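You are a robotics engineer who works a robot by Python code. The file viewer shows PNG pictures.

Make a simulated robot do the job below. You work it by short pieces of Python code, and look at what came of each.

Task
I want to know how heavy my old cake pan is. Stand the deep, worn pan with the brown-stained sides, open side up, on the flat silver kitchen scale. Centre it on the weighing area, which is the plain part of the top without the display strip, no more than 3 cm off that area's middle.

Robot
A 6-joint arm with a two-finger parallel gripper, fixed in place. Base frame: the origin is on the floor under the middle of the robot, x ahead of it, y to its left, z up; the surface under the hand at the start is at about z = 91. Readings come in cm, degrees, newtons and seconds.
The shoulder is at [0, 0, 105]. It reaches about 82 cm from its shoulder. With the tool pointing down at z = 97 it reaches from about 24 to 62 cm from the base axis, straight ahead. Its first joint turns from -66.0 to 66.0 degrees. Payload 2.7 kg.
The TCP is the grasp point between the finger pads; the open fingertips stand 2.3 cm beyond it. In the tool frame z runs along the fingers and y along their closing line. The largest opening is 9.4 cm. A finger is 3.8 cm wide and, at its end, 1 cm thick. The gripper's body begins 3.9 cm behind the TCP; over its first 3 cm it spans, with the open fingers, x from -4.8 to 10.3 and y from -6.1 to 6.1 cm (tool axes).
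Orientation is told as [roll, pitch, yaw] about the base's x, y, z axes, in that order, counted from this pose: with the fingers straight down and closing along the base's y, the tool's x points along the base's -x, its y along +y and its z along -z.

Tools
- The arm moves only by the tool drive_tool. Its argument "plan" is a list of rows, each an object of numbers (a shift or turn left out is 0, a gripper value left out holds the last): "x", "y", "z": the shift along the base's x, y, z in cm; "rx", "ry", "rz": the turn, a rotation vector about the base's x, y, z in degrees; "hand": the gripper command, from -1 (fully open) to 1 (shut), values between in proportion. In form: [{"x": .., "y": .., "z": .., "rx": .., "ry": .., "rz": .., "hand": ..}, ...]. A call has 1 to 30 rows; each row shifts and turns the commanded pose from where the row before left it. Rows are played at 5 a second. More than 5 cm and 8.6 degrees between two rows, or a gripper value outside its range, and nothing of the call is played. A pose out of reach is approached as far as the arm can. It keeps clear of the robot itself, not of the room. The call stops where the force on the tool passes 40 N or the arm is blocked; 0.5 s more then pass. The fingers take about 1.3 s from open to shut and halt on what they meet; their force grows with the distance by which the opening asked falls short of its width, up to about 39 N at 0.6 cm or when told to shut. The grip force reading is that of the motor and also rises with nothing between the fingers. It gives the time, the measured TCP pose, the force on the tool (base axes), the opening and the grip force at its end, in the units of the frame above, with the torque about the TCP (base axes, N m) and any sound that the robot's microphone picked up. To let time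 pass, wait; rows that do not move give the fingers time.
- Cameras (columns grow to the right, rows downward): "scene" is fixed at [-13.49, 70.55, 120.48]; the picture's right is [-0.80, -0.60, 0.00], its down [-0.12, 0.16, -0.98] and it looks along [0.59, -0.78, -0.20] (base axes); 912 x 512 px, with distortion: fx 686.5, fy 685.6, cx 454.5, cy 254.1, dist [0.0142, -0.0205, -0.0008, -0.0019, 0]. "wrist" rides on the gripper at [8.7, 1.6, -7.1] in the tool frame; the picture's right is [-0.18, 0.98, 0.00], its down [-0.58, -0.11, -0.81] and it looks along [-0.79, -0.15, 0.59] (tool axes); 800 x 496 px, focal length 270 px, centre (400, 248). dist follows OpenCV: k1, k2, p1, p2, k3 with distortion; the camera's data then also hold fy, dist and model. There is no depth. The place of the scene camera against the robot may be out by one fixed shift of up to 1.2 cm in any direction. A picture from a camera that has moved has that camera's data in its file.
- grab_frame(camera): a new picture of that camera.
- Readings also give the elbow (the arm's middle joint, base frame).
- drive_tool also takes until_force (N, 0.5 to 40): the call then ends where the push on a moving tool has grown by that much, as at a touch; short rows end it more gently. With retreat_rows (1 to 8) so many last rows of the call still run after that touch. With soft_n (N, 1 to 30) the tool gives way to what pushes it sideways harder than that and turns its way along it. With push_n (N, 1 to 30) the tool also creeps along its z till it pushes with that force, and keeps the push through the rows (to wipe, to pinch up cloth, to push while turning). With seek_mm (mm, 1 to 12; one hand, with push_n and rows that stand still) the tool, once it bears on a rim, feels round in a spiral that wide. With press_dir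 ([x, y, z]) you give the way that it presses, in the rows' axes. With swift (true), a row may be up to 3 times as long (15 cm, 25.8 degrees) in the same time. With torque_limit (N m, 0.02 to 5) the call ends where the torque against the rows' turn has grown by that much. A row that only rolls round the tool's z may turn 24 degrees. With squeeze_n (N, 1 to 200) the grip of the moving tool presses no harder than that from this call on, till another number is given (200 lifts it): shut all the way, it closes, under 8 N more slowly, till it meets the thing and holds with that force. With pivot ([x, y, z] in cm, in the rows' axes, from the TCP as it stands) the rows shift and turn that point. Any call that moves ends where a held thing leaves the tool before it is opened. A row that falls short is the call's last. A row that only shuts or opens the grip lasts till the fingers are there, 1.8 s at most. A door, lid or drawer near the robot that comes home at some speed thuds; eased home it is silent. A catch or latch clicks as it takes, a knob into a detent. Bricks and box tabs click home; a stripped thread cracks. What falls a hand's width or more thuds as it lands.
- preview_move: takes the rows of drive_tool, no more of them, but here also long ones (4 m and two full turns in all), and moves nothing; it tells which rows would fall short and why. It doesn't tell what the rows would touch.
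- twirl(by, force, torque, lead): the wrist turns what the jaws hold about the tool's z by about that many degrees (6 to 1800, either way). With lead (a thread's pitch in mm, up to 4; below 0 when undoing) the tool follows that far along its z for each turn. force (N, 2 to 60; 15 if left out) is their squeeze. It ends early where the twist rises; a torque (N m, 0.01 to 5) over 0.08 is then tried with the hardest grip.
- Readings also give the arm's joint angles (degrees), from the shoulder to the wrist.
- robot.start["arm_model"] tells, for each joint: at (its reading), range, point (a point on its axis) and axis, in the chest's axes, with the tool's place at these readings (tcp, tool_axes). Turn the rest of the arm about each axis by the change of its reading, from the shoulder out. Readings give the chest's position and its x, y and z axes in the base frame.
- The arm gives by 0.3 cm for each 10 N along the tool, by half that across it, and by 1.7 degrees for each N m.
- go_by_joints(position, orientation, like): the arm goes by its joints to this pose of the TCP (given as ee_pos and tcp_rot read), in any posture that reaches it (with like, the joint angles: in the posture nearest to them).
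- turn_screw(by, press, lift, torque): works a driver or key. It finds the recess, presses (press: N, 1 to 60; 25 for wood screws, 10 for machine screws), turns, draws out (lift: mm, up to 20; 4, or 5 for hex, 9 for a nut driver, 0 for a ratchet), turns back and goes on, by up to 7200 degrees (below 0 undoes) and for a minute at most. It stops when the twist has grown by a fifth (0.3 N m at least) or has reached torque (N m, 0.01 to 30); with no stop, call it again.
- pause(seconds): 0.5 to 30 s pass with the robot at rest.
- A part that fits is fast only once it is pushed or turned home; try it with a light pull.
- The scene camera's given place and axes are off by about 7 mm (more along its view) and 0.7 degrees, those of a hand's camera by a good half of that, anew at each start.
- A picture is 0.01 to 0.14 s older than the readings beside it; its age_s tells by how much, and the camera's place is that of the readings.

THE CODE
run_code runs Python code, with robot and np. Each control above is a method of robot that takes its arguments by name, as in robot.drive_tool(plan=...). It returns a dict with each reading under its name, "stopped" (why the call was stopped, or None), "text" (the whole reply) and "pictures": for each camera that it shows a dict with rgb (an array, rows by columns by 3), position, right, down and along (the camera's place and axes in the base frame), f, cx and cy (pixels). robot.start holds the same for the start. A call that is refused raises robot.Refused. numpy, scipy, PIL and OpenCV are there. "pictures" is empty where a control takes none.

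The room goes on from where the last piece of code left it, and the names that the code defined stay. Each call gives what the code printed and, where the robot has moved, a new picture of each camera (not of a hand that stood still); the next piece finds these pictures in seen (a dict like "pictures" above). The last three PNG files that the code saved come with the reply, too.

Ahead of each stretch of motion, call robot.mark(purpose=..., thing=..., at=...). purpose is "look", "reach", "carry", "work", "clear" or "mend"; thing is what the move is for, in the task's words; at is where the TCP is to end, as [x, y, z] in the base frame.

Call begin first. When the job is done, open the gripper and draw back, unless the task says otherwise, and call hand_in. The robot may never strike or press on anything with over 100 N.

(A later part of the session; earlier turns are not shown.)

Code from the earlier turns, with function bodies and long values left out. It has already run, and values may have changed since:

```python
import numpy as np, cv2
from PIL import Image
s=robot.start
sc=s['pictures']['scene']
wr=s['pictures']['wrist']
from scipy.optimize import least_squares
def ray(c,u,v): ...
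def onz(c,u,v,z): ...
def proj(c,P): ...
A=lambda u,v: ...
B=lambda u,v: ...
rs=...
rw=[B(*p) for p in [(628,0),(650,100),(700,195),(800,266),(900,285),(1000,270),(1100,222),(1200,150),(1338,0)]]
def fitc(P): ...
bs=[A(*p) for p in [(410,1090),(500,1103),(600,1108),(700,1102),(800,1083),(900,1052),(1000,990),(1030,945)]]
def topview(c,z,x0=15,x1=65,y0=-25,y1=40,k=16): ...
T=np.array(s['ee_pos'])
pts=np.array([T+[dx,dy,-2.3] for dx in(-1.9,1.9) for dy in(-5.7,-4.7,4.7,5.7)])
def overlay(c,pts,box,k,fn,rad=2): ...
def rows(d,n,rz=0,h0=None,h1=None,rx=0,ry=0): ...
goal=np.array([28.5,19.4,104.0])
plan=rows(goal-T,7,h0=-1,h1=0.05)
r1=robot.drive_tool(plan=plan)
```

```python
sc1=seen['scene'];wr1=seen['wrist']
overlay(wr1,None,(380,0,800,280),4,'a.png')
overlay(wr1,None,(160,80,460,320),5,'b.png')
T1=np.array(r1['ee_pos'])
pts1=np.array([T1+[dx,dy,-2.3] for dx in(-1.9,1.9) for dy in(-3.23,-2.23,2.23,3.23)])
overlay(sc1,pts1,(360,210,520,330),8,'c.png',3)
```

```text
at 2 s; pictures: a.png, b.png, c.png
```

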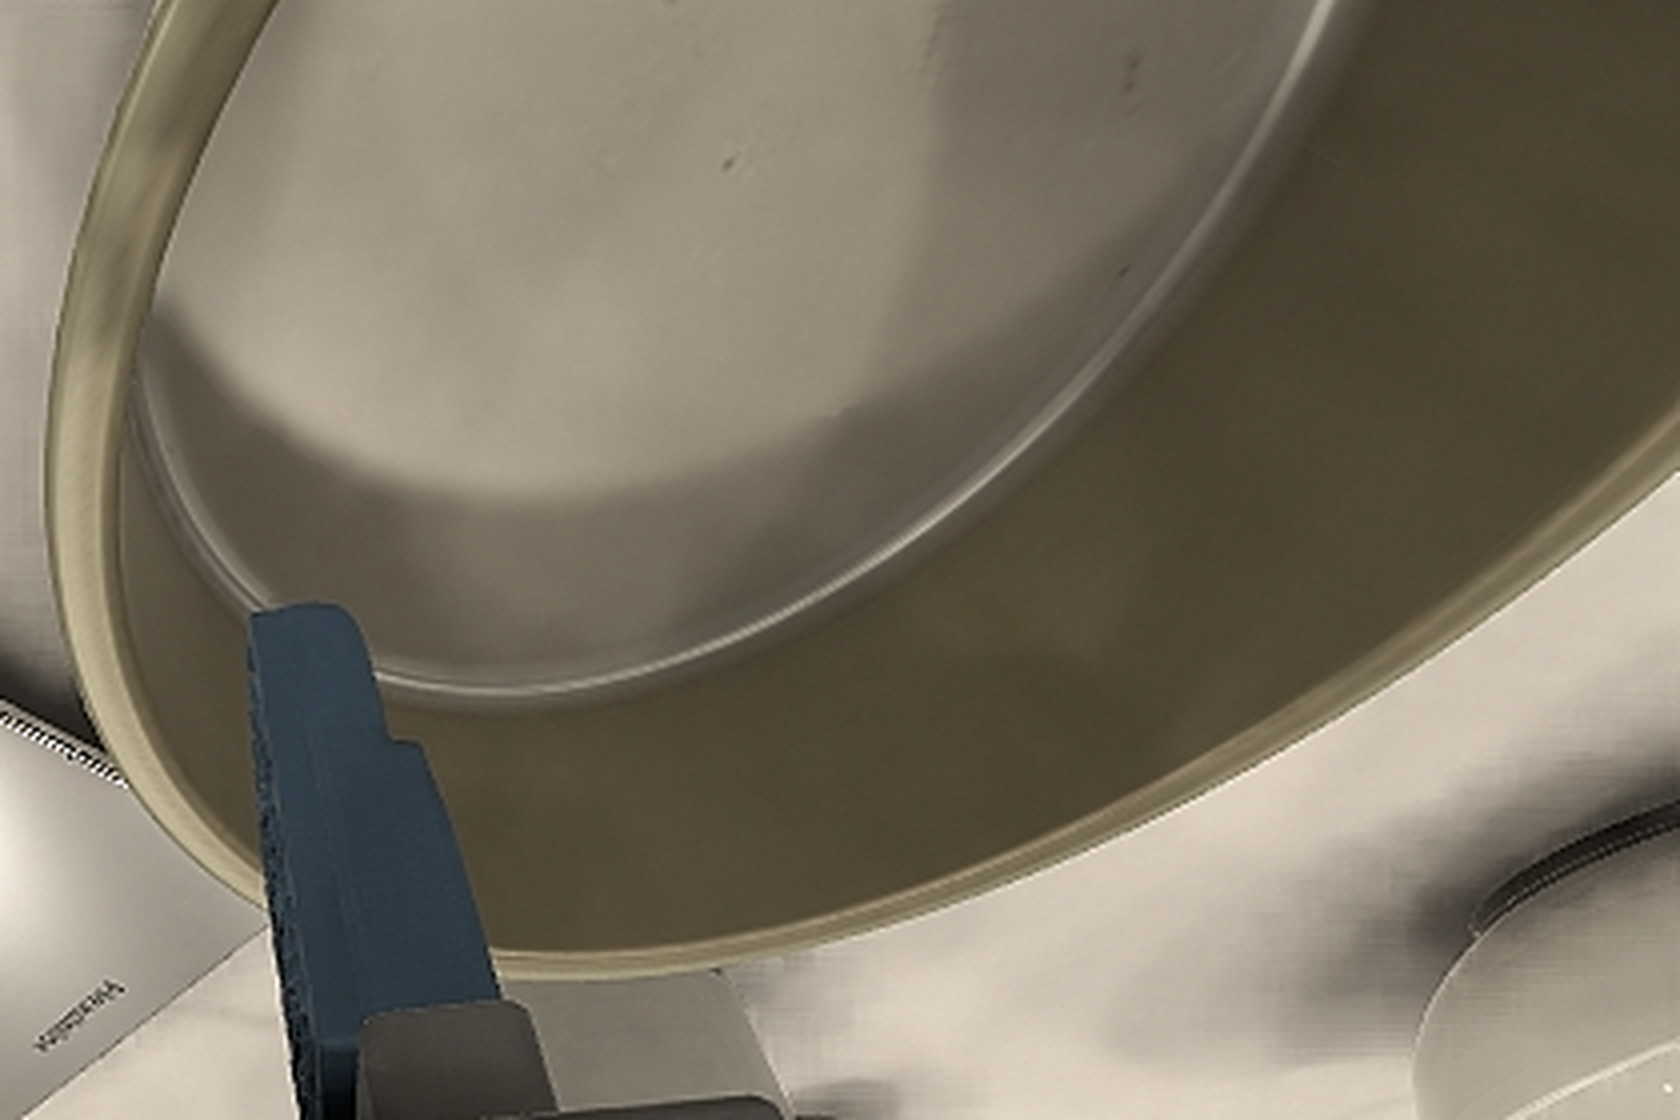

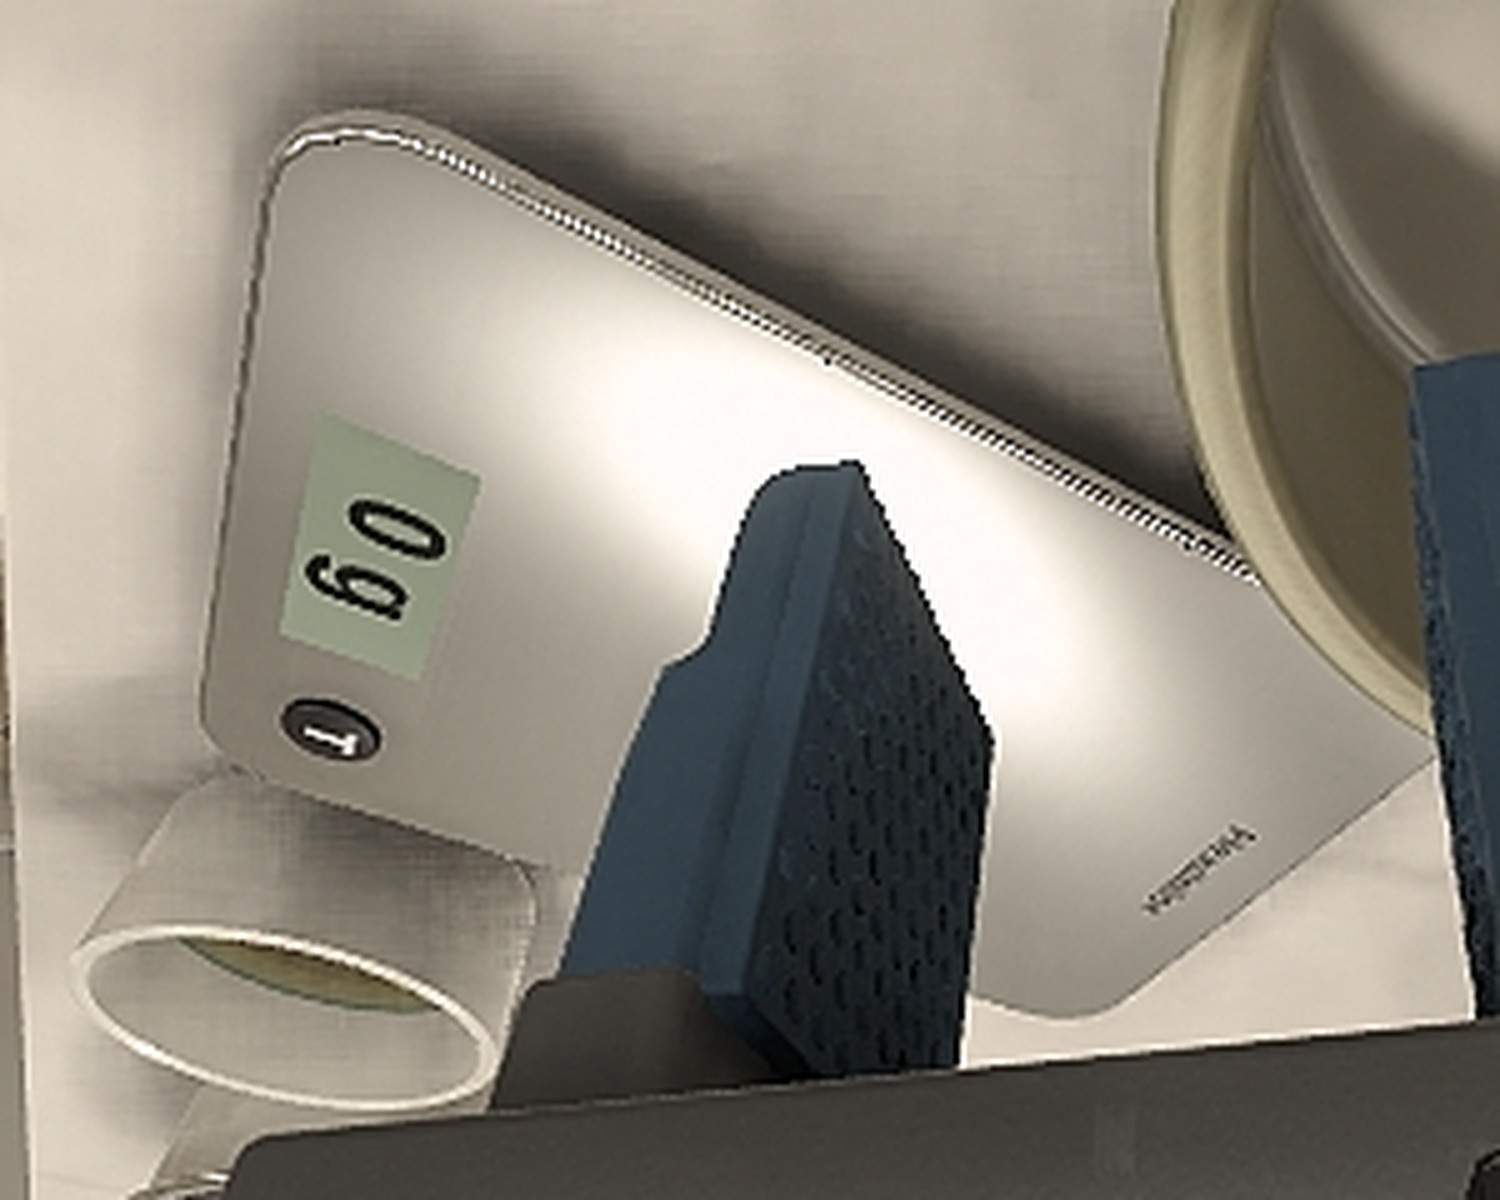

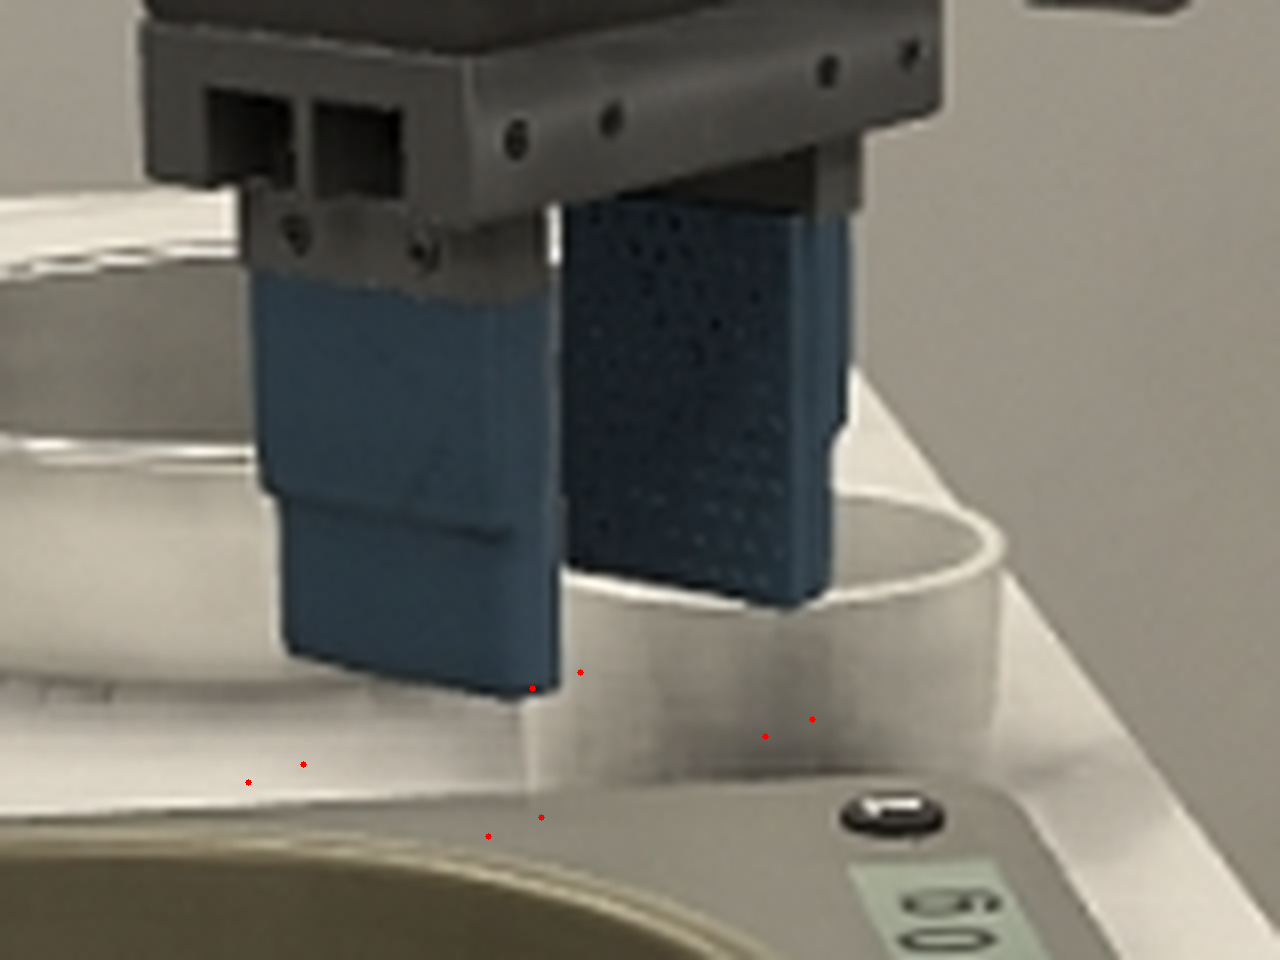

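```python
from scipy.spatial.transform import Rotation as Ro
def crop(u0,v0,k): return lambda u,v:(u0+(u+.5)/k-.5,v0+(v+.5)/k-.5)
C=crop(380,0,4);D=crop(160,80,5);E=crop(360,210,8);F=crop(330,80,8);G=crop(150,100,3)
rw1=[C(*p) for p in [(152,0),(92,160),(56,320),(44,480),(62,640),(130,790),(260,905),(600,980),(800,962),(1000,893),(1200,800),(1400,682),(1678,472)]]
def adj(c,q):
    c=dict(c);M=np.c_[c['right'],c['down'],c['along']]
    c['position']=np.array(c['position'])+M@q[:3]
    M2=M@Ro.from_rotvec(np.radians(q[3:6])).as_matrix()
    c['right'],c['down'],c['along']=M2.T;return c
disp0=[B(*p) for p in [(250,110),(318,151),(284,281),(222,246)]]
disp1=[D(*p) for p in [(325,413),(484,476),(420,681),(278,634)]]
disps=[A(*p) for p in [(1171,568),(1090,572),(1063,513),(1138,510)]]
# screws on the hand: wrist px, scene px at start, scene px now
scr=[(G(1201,637),F(529,173),E(517,139)),(G(944,656),F(626,173),E(612,119)),(G(403,697),F(852,173),E(828,71)),(G(210,711),F(937,174),E(909,53))]
def res(q):
    S=adj(sc,q[:6]);W0=adj(wr,q[6:12]);W1=adj(wr1,q[6:12]);cx,cy,R,zr,zs=q[17-5:17]
    o=list(q[:3]/.8)+list(q[3:6]/.6)+list(q[6:9]/.3)+list(q[9:12]/.35)
    for c,pp,sg in((W0,rw,.1),(W1,rw1,.08)):
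        for p in pp:o.append((np.linalg.norm(onz(c,*p,zr)[:2]-[cx,cy])-R)/sg)
    th=np.linspace(0,2*np.pi,1500);uv=proj(S,np.c_[cx+R*np.cos(th),cy+R*np.sin(th),np.full(1500,zr)]).astype(np.float32)
    for p in rs:o.append((np.linalg.norm(onz(S,*p,zr)[:2]-[cx,cy])-R)/.5)
    for i in range(4):
        P=np.r_[q[17+2*i:19+2*i],zs]
        for c,p in((W0,disp0[i]),(W1,disp1[i]),(S,disps[i])):o+=list((proj(c,P)[0]-p)/.7)
    sx,sz,ya,yb=q[25:29]
    for (w,a,b),y in zip(scr,(ya,yb,-yb,-ya)):
        d=np.array([sx,y,sz])
        o+=list((proj(W1,T1+d)[0]-w)/1)+list((proj(S,T+d)[0]-a)/1)+list((proj(S,T1+d)[0]-b)/1)
    for d,p in(([-1.9,-4.7,-2.3],G(388,243)),([1.9,-4.7,-2.3],G(496,402)),([-1.9,4.7,-2.3],G(1070,129)),([1.9,4.7,-2.3],G(1043,335))):
        o+=list((proj(W0,T+d)[0]-p)/2)
    for P,p in((T+[-1.9,4.7,-2.3],F(448,778)),(T+[1.9,-4.7,-2.3],F(722,708)),(T1+[-1.9,2.23,-2.3],E(560,690)),(T1+[-1.9,-2.23,-2.3],E(790,608))):
        o+=list((proj(S,P)[0]-p)/1.5)
    return np.array(o)
q0=np.r_[np.zeros(12),28.5,28.8,9.8,98.5,93,30.2,4.8,31.9,6.5,36.1,2.4,34.3,.7,-2.5,4.8,4.5,2.6]
f=least_squares(res,q0,diff_step=None);q=f.x
np.set_printoptions(suppress=True,precision=2,linewidth=150)
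print(q[:6],q[6:12],'\npan,zs',q[12:17],q[17:],f.cost,np.abs(f.fun).max())
S=adj(sc,q[:6]);W0=adj(wr,q[6:12]);W1=adj(wr1,q[6:12]);zs=q[16]
for z in(90.5,91,91.5):print('bottom',z,fitc([onz(S,*p,z) for p in bs]))
print('inner rim',fitc([onz(W1,*C(*p),q[15]-.1) for p in [(278,0),(190,180),(135,360),(120,520),(150,720),(600,948),(1000,850),(1400,620)]]))
Image.fromarray(topview(W0,zs,20,60,-15,30,24)).save('a.png');Image.fromarray(topview(W1,zs,20,60,-15,30,24)).save('b.png')
for z in (95,96,97):print('ramekin',z,fitc([onz(W1,*D(*p),z) for p in[(70,970),(150,928),(300,932),(450,985),(500,1060),(400,1110),(200,1078)]]),fitc([onz(S,*A(*p),z) for p in[(895,355),(1020,320),(1143,353),(1020,383),(950,375),(1090,327)]]))
```

```text
[-0.01  0.9  -1.37 -0.44 -0.21  0.19] [0.21 0.07 0.28 0.3  0.19 0.24] 
pan,zs [28.69 29.2   9.87 98.35 92.8 ] [30.41  5.18 32.05  6.92 36.26  2.73 34.51  1.01 -2.62  4.81  3.91  2.15] 22.385035609790798 3.482685591375989
bottom 90.5 (array([29.86, 28.19,  9.36]), np.float64(0.06))
bottom 91 (array([29.11, 28.93,  9.2 ]), np.float64(0.06))
bottom 91.5 (array([28.35, 29.67,  9.04]), np.float64(0.06))
inner rim (array([28.75, 29.04,  8.84]), np.float64(0.08))
ramekin 95 (array([44.61, -5.64,  4.69]), np.float64(0.22)) (array([45.31, -6.85,  4.6 ]), np.float64(0.2))
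ramekin 96 (array([43.08, -3.97,  4.4 ]), np.float64(0.21)) (array([42.91, -3.69,  4.42]), np.float64(0.19))
ramekin 97 (array([41.55, -2.3 ,  4.11]), np.float64(0.19)) (array([40.51, -0.53,  4.23]), np.float64(0.19))
at 2 s; pictures: a.png, b.png
```

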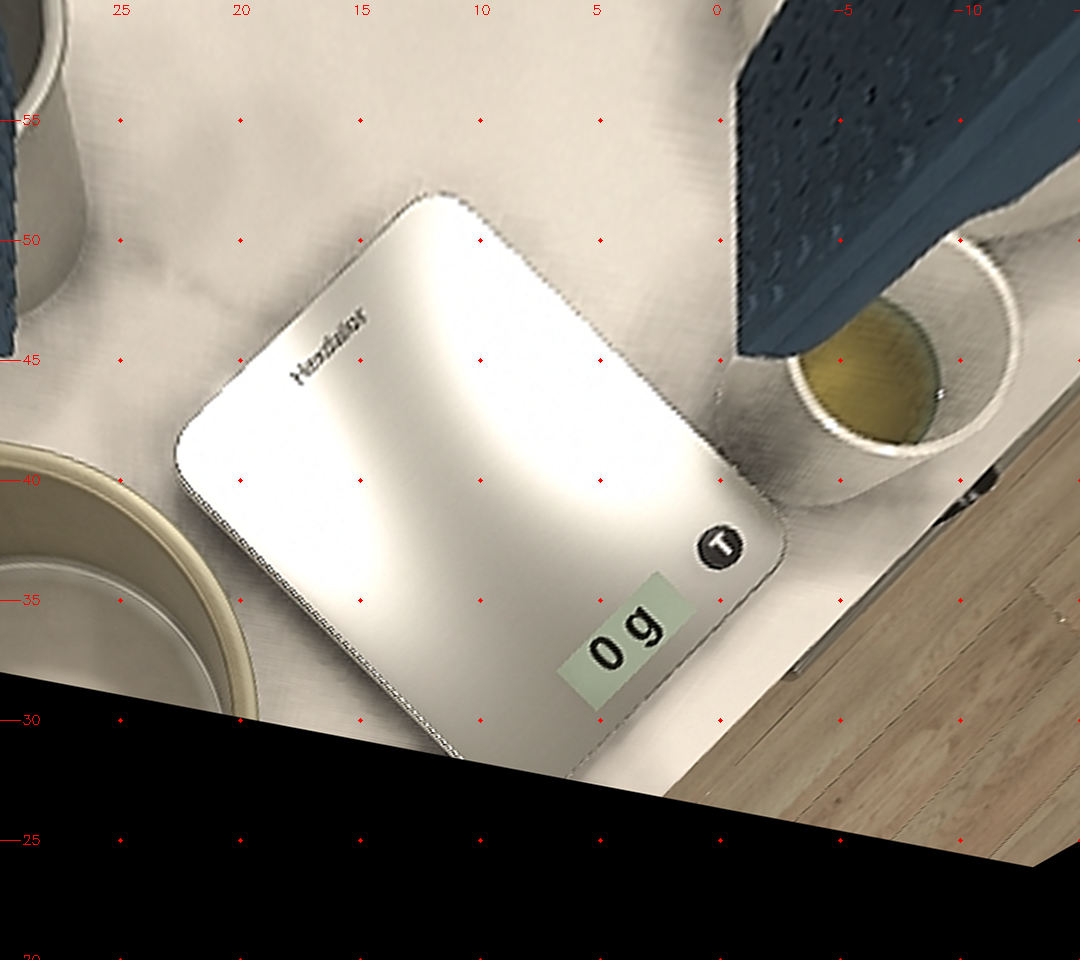

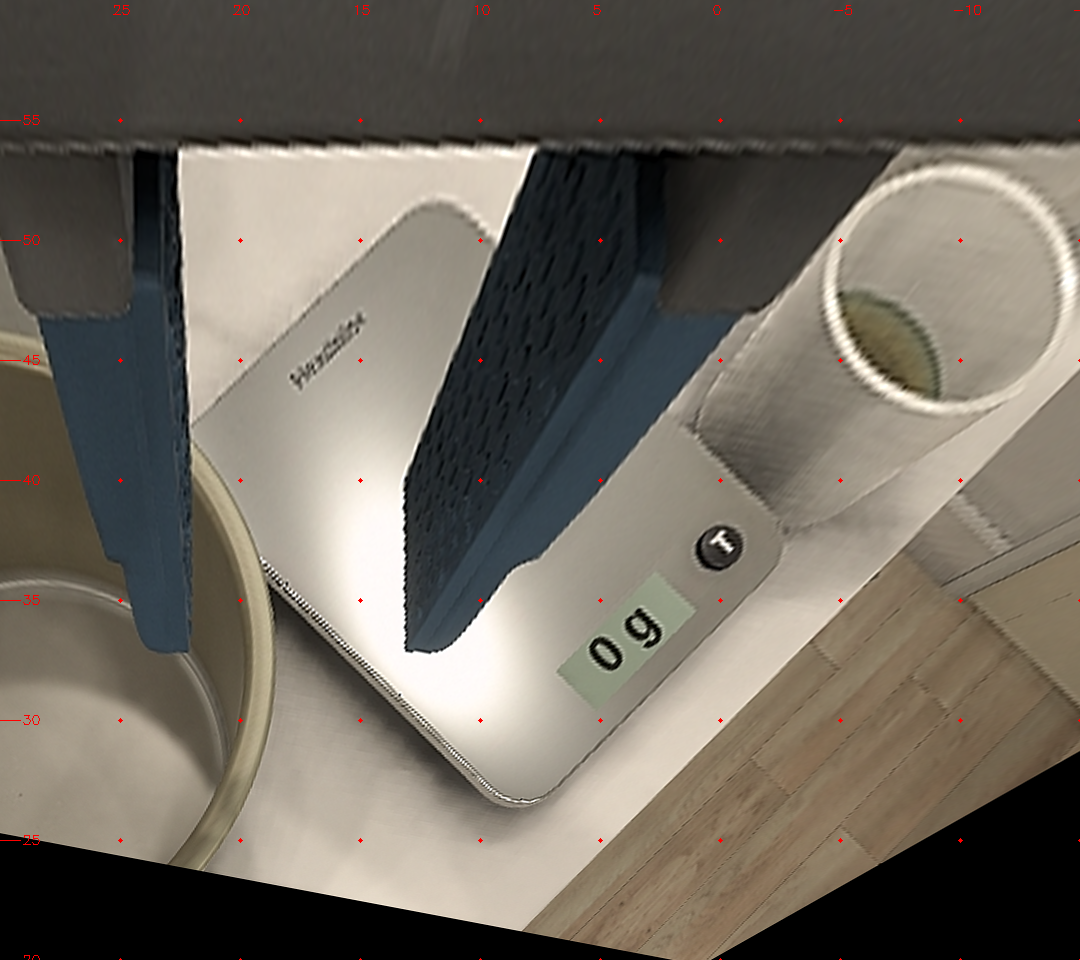

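```python
g=np.array([28.7,19.85,96.6])
robot.mark(purpose='reach',thing='deep, worn pan with the brown-stained sides',at=g.tolist())
plan=rows(g-goal,6,h0=0.05,h1=0.25)+[dict(hand=1)]
r2=robot.drive_tool(plan=plan);print(r2['text'])
```

```text
t: 4.3
ee_pos: [28.66, 19.74, 96.74]
tcp_rot: [0.7, 0.0, -0.3]
force: [0.6, -0.1, 2.0]
torque: [0.46, 0.0, -0.13]
grip_width: 1.24
grip_force: 39.2
joint angles: [-42.4, 14.1, 0.0, 122.9, 0.8, 42.5, 42.2]
elbow: [7.87, 7.11, 135.28]
joints allow a turn about the tool's z of: [130.0, -210.0]
chest position: [0.01, 0.04, 104.96]
chest axes: [[1.0, 0.0, 0.0], [0.0, 1.0, 0.0], [0.0, 0.0, 1.0]]
at 4 s; pictures: scene, wrist
```

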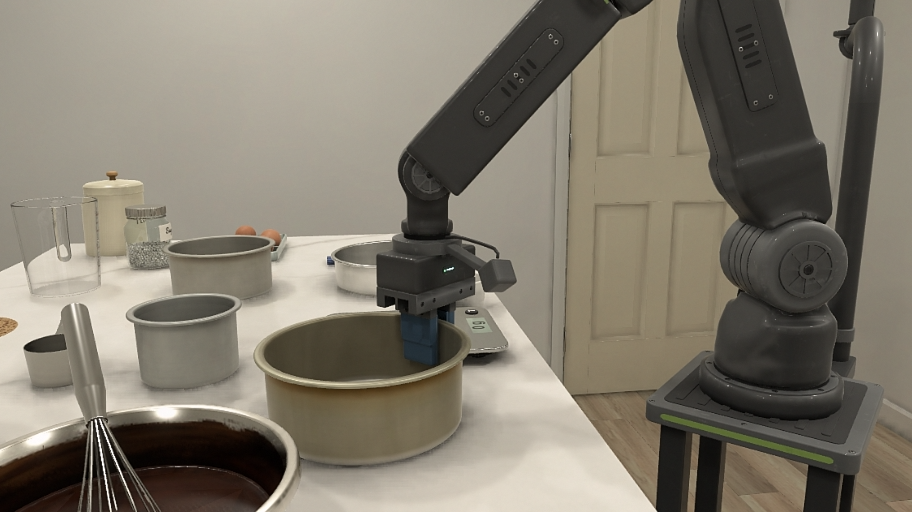

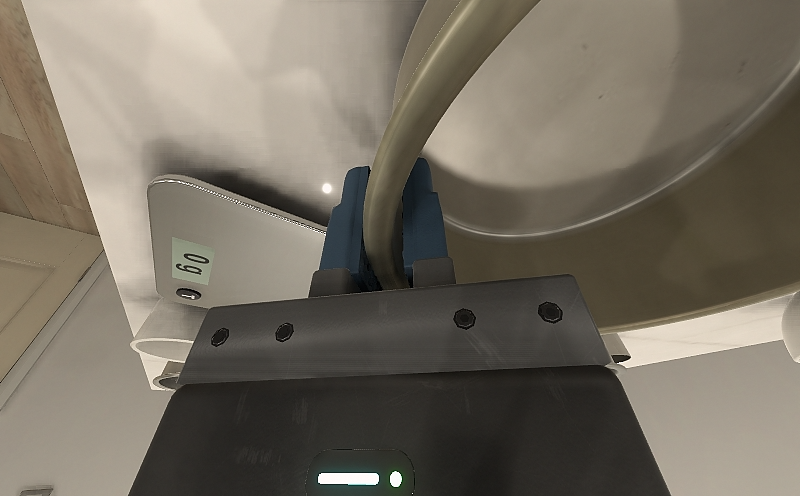

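```python
robot.mark(purpose='carry',thing='deep, worn pan with the brown-stained sides',at=[36.7,3.0,98.5])
plan=[dict(z=.5),dict(z=1.2),dict(z=1.7),dict(z=1.8,x=.1,y=-.2),dict(z=1.4,x=.3,y=-.6,rz=-1),dict(z=.9,x=.4,y=-.8,rz=-1)]
cmd=g+np.array([.8,-1.6,7.5])
r3=robot.drive_tool(plan=plan);print(r3['text'])
```

```text
t: 6.0
ee_pos: [29.57, 18.06, 104.2]
tcp_rot: [-0.1, -0.1, -2.3]
force: [0.8, 0.6, -2.7]
torque: [-0.21, 0.02, -0.02]
grip_width: 1.2
grip_force: 38.6
joint angles: [-39.6, 5.8, 0.0, 117.6, -0.2, 56.6, 41.9]
elbow: [4.42, 3.64, 136.71]
joints allow a turn about the tool's z of: [130.0, -210.0]
chest position: [0.01, 0.04, 104.96]
chest axes: [[1.0, 0.0, 0.0], [0.0, 1.0, 0.0], [0.0, 0.0, 1.0]]
at 6 s; pictures: scene, wrist
```

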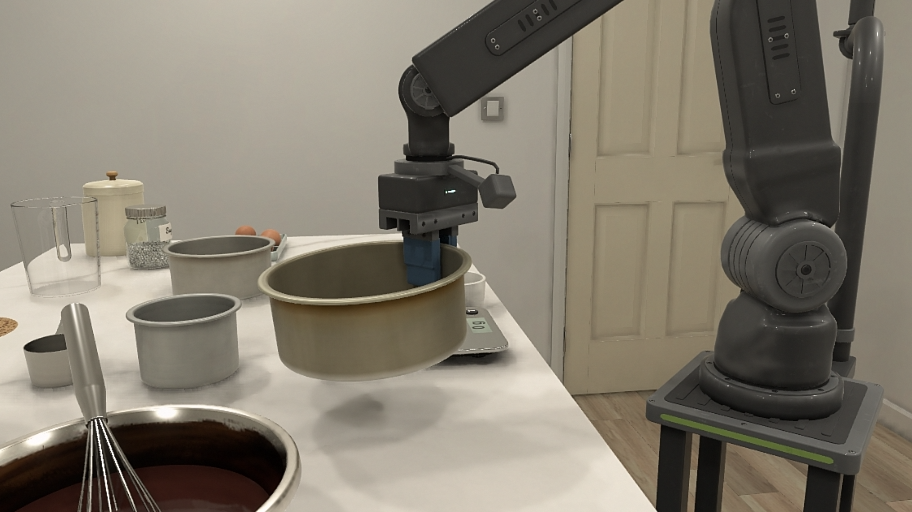

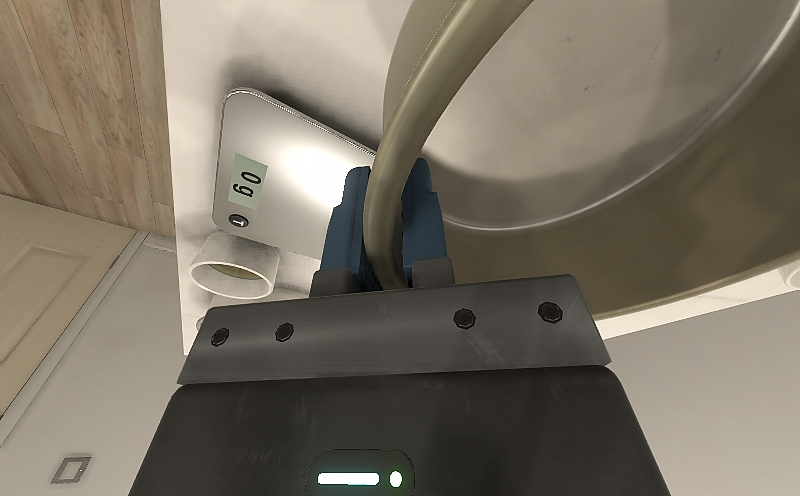

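```python
sc3=seen['scene'];wr3=seen['wrist'];W3=adj(wr3,q[6:12]);S3=adj(sc3,q[:6])
T3=np.array(r3['ee_pos']);R=q[14]
th=np.linspace(0,2*np.pi,60,endpoint=False)
def panpts(Tp,yaw,tilt,pitch=0):
    M=(Ro.from_euler('z',yaw,degrees=True)*Ro.from_euler('xy',[tilt,pitch],degrees=True)).as_matrix()
    piv=Tp+[0,0,1.7]
    rim=np.c_[R*np.cos(th),9.25+R*np.sin(th),0*th]
    bot=np.c_[9.1*np.cos(th),9.25+9.1*np.sin(th),0*th-7.1]
    return piv+rim@M.T,piv+bot@M.T
a,b=panpts(T3,-2.3,-4)
overlay(S3,np.r_[a,b],(240,210,500,400),5,'a.png')
overlay(W3,a,(300,0,800,350),3,'b.png')
```

```text
at 6 s; pictures: a.png, b.png
```

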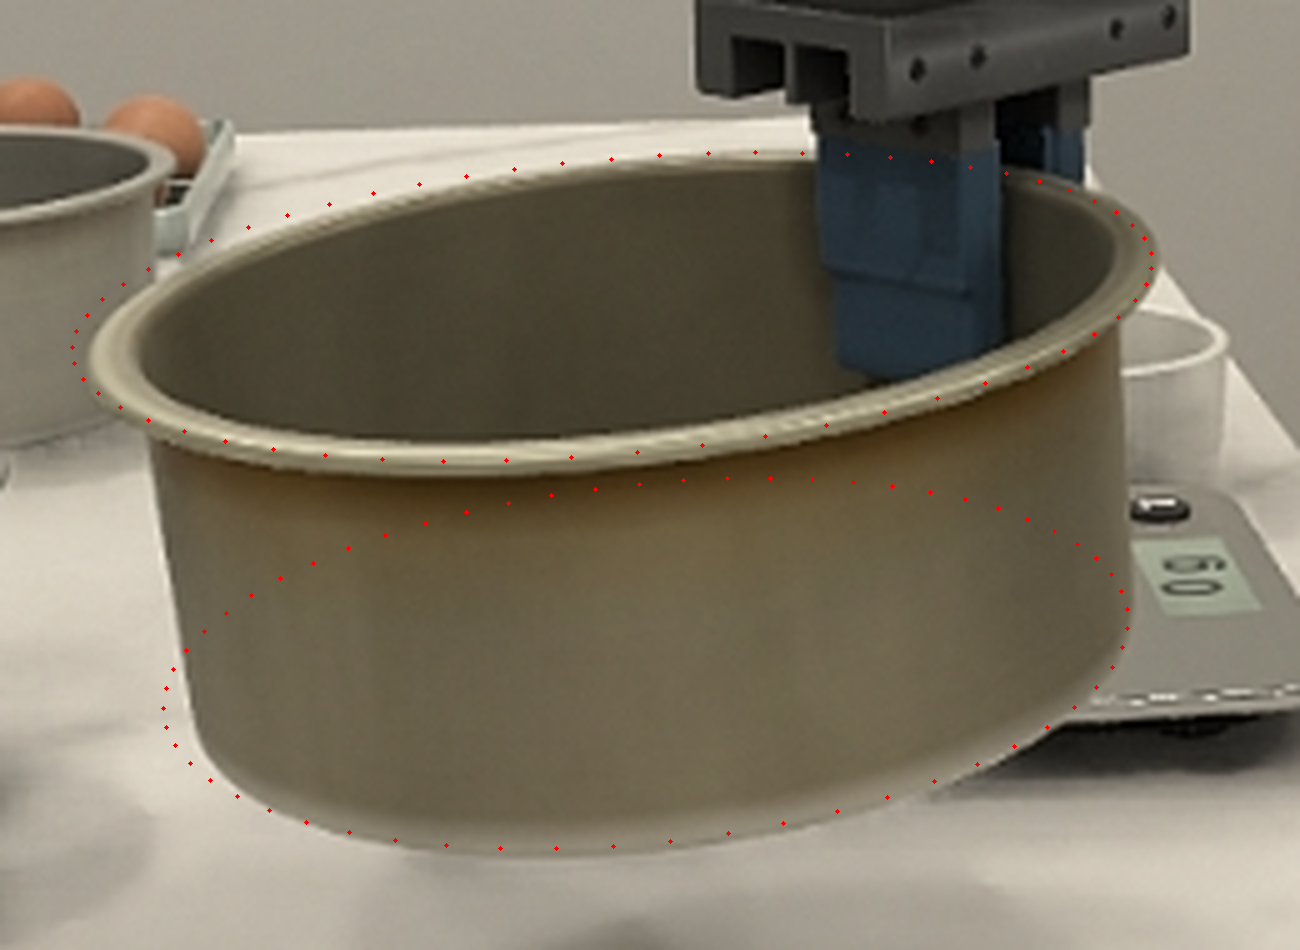

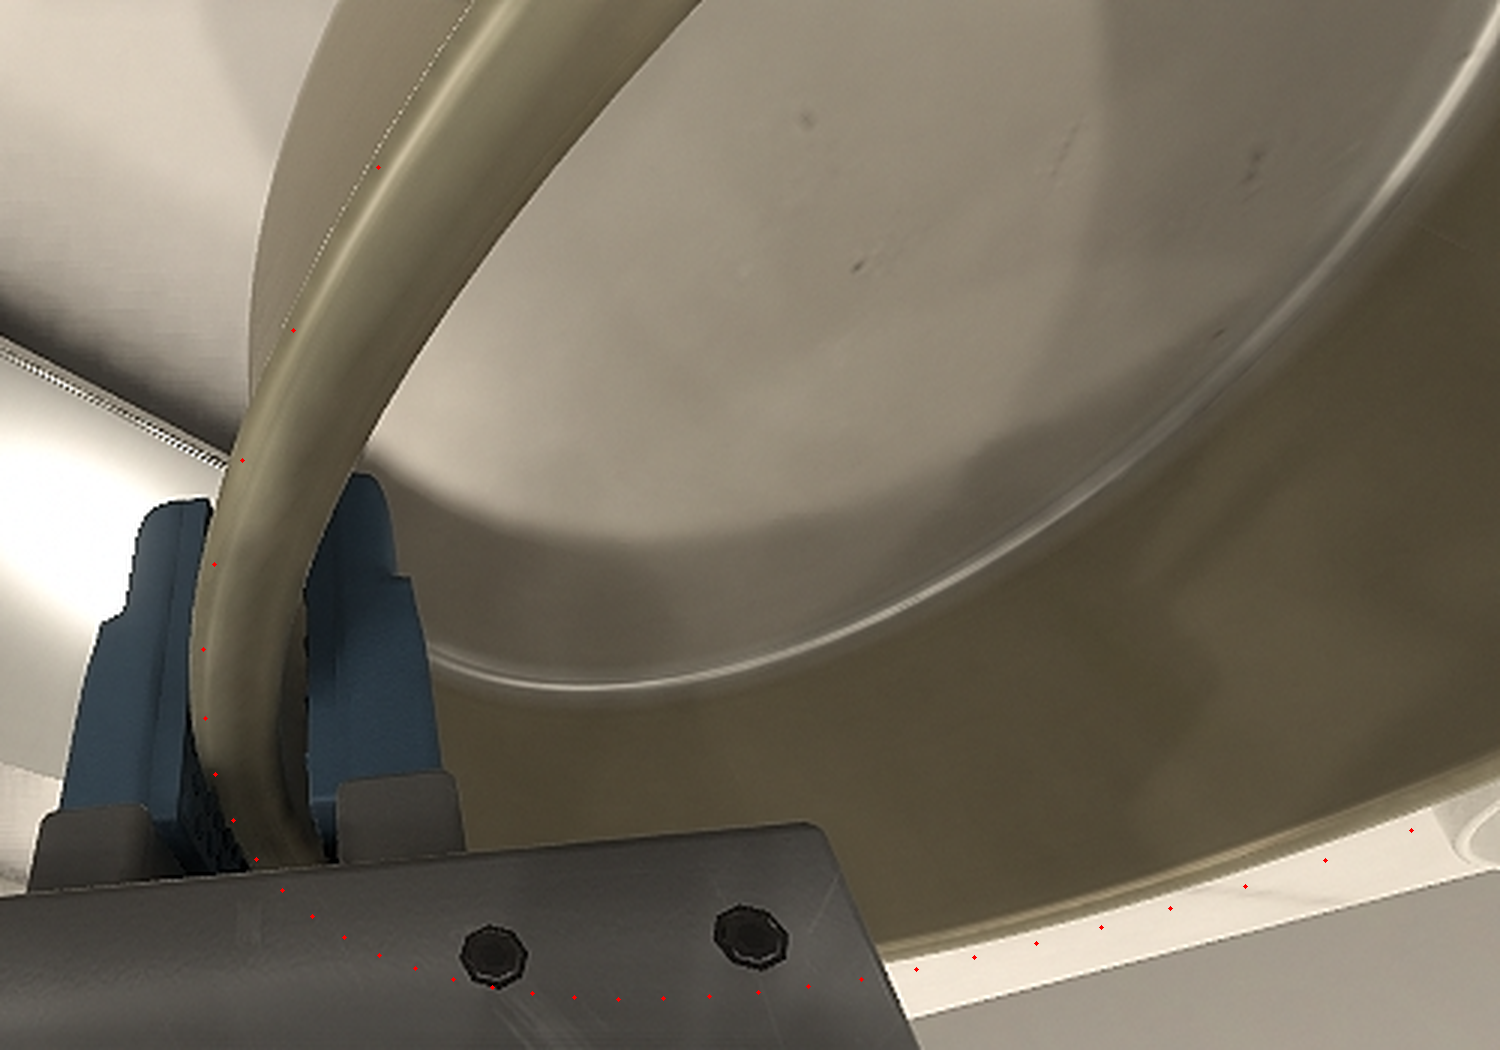

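```python
H=crop(240,210,5);I=crop(300,0,3)
rs3=[H(*p) for p in [(88,358),(110,312),(200,260),(330,214),(500,177),(660,158),(800,155),(1040,176),(1120,205),(1160,255),(1120,322),(1000,390),(800,443),(600,472),(430,477),(260,460),(140,420)]]
rw3=[I(*p) for p in [(470,0),(370,165),(283,328),(228,470),(198,580),(189,670),(900,962),(1100,918),(1300,858),(1480,788)]]
def fitpan(obs,x0,rt=.25):
    th=np.linspace(0,2*np.pi,3000)
    def rs_(x):
        M=Ro.from_rotvec(np.radians([x[3],x[4],0])).as_matrix()
        P=x[:3]+np.c_[(R-rt)*np.cos(th),(R-rt)*np.sin(th),0*th]@M.T;o=[]
        for c,pp in obs:
            for p in pp:
                d=ray(c,*p);d/=np.linalg.norm(d)
                dist=np.linalg.norm(np.cross(P-c['position'],d),axis=1).min()
                t=((x[:3]-c['position'])@M[:,2])/(d@M[:,2]);sg=np.sign(np.linalg.norm(c['position']+t*d-x[:3])-(R-rt))
                o.append(sg*dist-rt)
        return np.array(o)
    f=least_squares(rs_,x0,diff_step=1e-4,x_scale=[1,1,1,5,5]);return f.x,np.abs(f.fun).max()
x0,e=fitpan([(S,rs),(W1,rw1),(W0,rw)],[28.7,29.2,98.3,.5,.5]);print(x0,e)
x3,e=fitpan([(S3,rs3),(W3,rw3)],[29.9,27.2,105.1,-4,.5]);print(x3,e,x3[:3]-T3)
```

```text
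[28.73 29.17 98.28  0.24  0.75] 0.22421502249906092
[ 29.88  27.16 105.1   -4.15   1.38] 0.1708232410390978 [0.31 9.1  0.9 ]
at 6 s; pictures: none, as the robot has not moved
```

```python
Rd=Ro.from_euler('z',-25,degrees=True)*Ro.from_rotvec(np.radians([4.3,-.8,0]))
off=Rd.apply(x3[:3]-T3);tgt=np.array([40.6,11.4])
P=np.r_[tgt-off[:2],99.9];print(off,P)
n=11;t=np.linspace(0,1,n+1);sm=lambda t:np.clip(t,0,1)**2*(3-2*np.clip(t,0,1))
wh=np.diff(sm(t/.9));wz=np.diff(sm((t-.4)/.6));rv=np.degrees(Rd.as_rotvec());d=P-T3
plan=[dict(x=float(d[0]*a),y=float(d[1]*a),z=float(d[2]*b),rx=float(rv[0]*a),ry=float(rv[1]*a),rz=float(rv[2]*a)) for a,b in zip(wh,wz)]
print(robot.preview_move(plan=plan)['text'])
robot.mark(purpose='carry',thing='deep, worn pan with the brown-stained sides',at=[float(P[0]),float(P[1]),98.4])
r4=robot.drive_tool(plan=plan);print(r4['text'])
```

```text
[4.07 8.04 1.58] [36.53  3.36 99.9 ]
every row is in reach
t: 8.5
ee_pos: [36.46, 3.47, 99.78]
tcp_rot: [4.1, -0.5, -26.8]
force: [0.1, 0.1, -2.3]
torque: [-0.2, 0.11, 0.01]
grip_width: 1.2
grip_force: 39.2
joint angles: [-11.6, 12.2, 0.0, 118.0, 4.0, 46.9, 35.8]
elbow: [9.65, 2.03, 135.42]
joints allow a turn about the tool's z of: [130.0, -200.0]
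chest position: [0.01, 0.04, 104.96]
chest axes: [[1.0, 0.0, 0.0], [0.0, 1.0, 0.0], [0.0, 0.0, 1.0]]
at 9 s; pictures: scene, wrist
```

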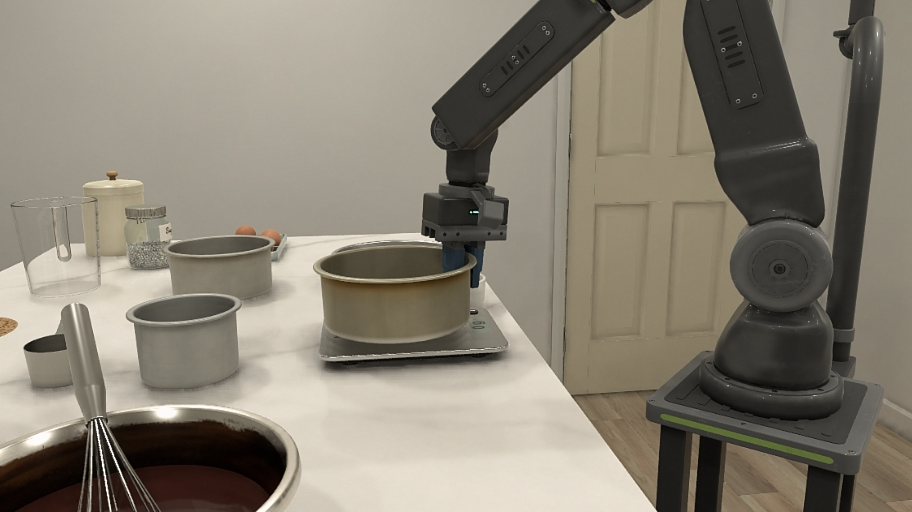

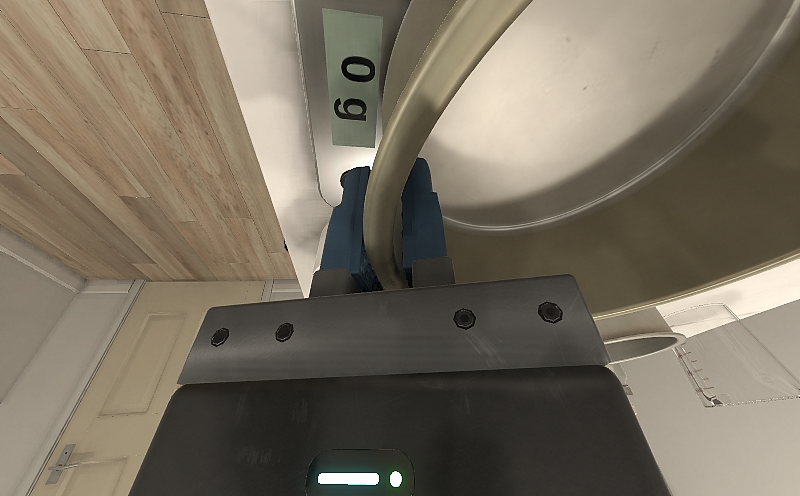

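```python
W4=adj(seen['wrist'],q[6:12])
print([onz(W4,*p,zs)[:2] for p in [(322,8),(383,16),(374,148),(332,145)]],q[17:25])
r5=robot.drive_tool(plan=[dict(z=-.45,x=.05),dict(z=-.4,x=.05),dict(z=-.3)]+[dict(z=-.15)]*7,until_force=3.5);print(r5['text'])
```

```text
[array([30.56,  5.13]), array([32.23,  6.85]), array([36.43,  2.61]), array([34.76,  0.94])] [30.41  5.18 32.05  6.92 36.26  2.73 34.51  1.01]
t: 10.5
ee_pos: [36.68, 3.34, 98.37]
tcp_rot: [4.5, -0.7, -26.8]
force: [0.9, 0.1, -2.6]
torque: [-0.08, 0.06, -0.03]
grip_width: 1.21
grip_force: 39.5
joint angles: [-11.6, 13.7, 0.0, 118.9, 4.3, 44.1, 35.4]
elbow: [10.2, 2.01, 135.47]
joints allow a turn about the tool's z of: [130.0, -200.0]
chest position: [0.01, 0.04, 104.96]
chest axes: [[1.0, 0.0, 0.0], [0.0, 1.0, 0.0], [0.0, 0.0, 1.0]]
stopped in row 7: the force on the tool changed by as much as was asked; the commanded pose now lies on the row's line, as far along as the tool got
at 10 s; pictures: scene, wrist
```

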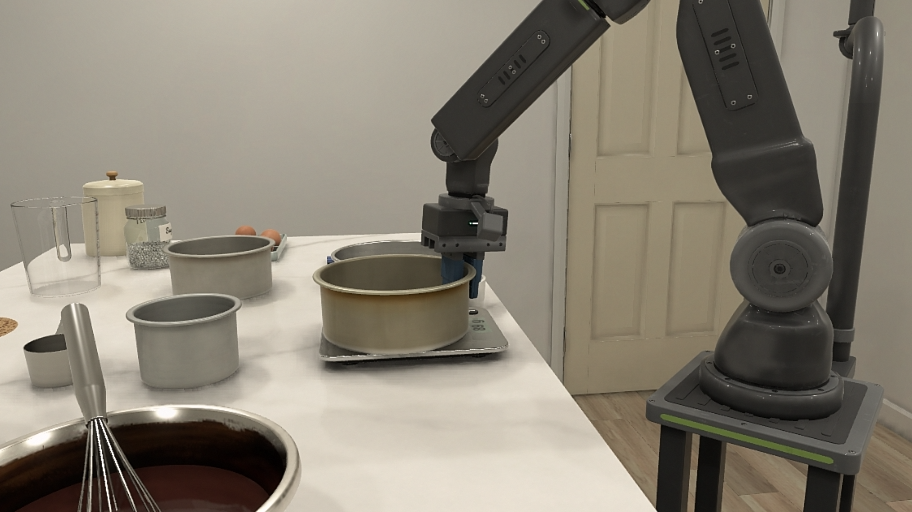

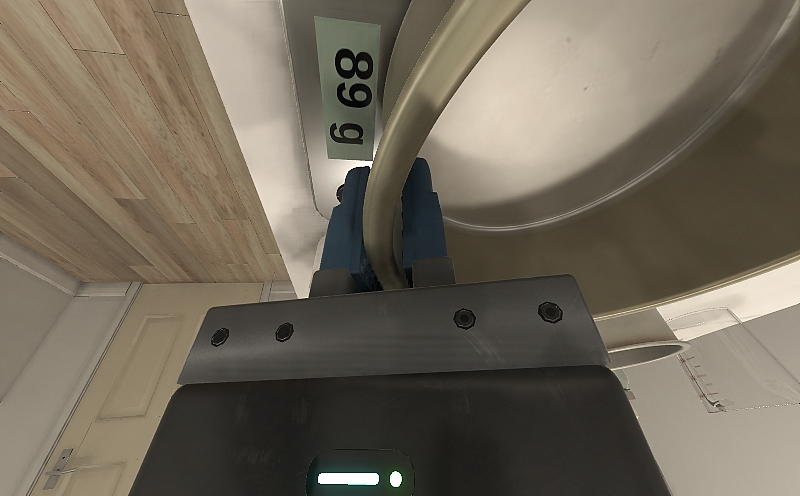

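```python
robot.mark(purpose='clear',thing='deep, worn pan with the brown-stained sides',at=[36.0,2.0,111.3])
plan=[dict(z=-.08,hand=.7),dict(hand=.05)]+[dict(z=1),dict(z=2,y=-.1),dict(z=2.8,x=-.1,y=-.2),dict(z=3,x=-.2,y=-.4),dict(z=2.7,x=-.25,y=-.4),dict(z=1.5,x=-.15,y=-.2)]
r6=robot.drive_tool(plan=plan);print(r6['text'])
```

```text
t: 13.0
ee_pos: [35.71, 2.16, 111.32]
tcp_rot: [4.4, -0.8, -26.7]
force: [-0.9, -1.1, -1.0]
torque: [-0.01, -0.01, 0.0]
grip_width: 4.52
grip_force: 0.0
joint angles: [-9.8, 1.5, 0.0, 108.4, 3.3, 66.8, 35.4]
elbow: [3.68, 0.66, 136.91]
joints allow a turn about the tool's z of: [130.0, -200.0]
chest position: [0.01, 0.04, 104.96]
chest axes: [[1.0, 0.0, 0.0], [0.0, 1.0, 0.0], [0.0, 0.0, 1.0]]
at 13 s; pictures: scene, wrist
```

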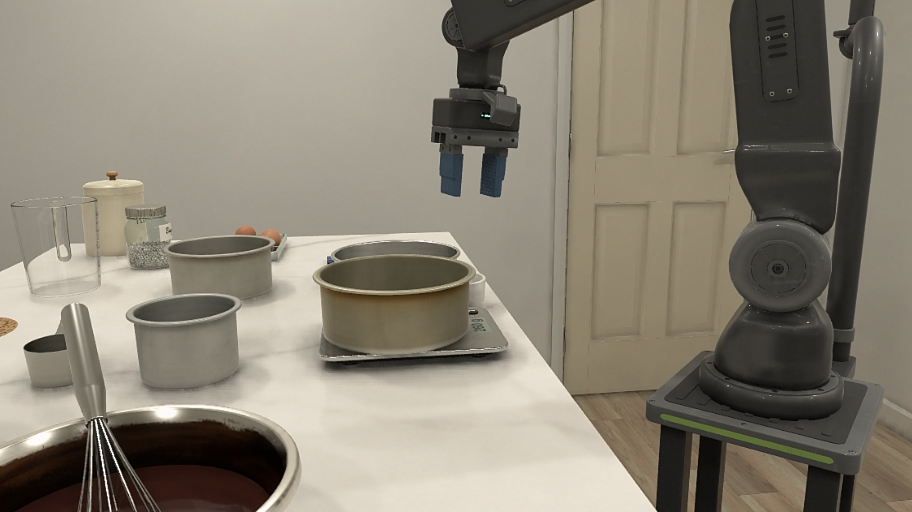

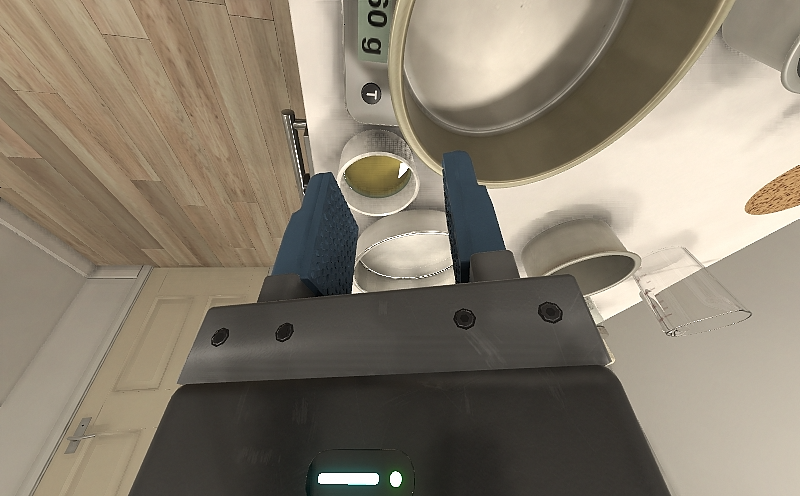

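```python
fr=[robot.grab_frame(camera='scene')['pictures']['scene'] for _ in range(6)]
w6=robot.grab_frame(camera='wrist')['pictures']['wrist'];W6=adj(w6,q[6:12]);S6=adj(fr[-1],q[:6])
m=np.mean([f_['rgb'] for f_ in fr],0)[312:338,462:500]
m=np.clip((m-m.min())/(m.max()-m.min())*255,0,255).astype(np.uint8)
Image.fromarray(np.rot90(m,-1).copy()).resize((1040,532),Image.BICUBIC).save('c.png')
ring=np.c_[tgt[0]+R*np.cos(th),tgt[1]+R*np.sin(th),0*th+100.0]
overlay(W6,ring,(320,0,780,240),3.5,'a.png')
overlay(S6,ring,(300,230,520,380),6,'b.png')
print(fitc([onz(W6,*p,100.0) for p in [(397,0),(388,60),(396,115),(420,158),(500,188),(560,175),(650,112),(734,0)]]),onz(W6,371,93,zs+.1))
```

```text
(array([40.75, 11.51,  9.92]), np.float64(0.19)) [37.29  0.02 92.9 ]
at 13 s; pictures: c.png, a.png, b.png
```

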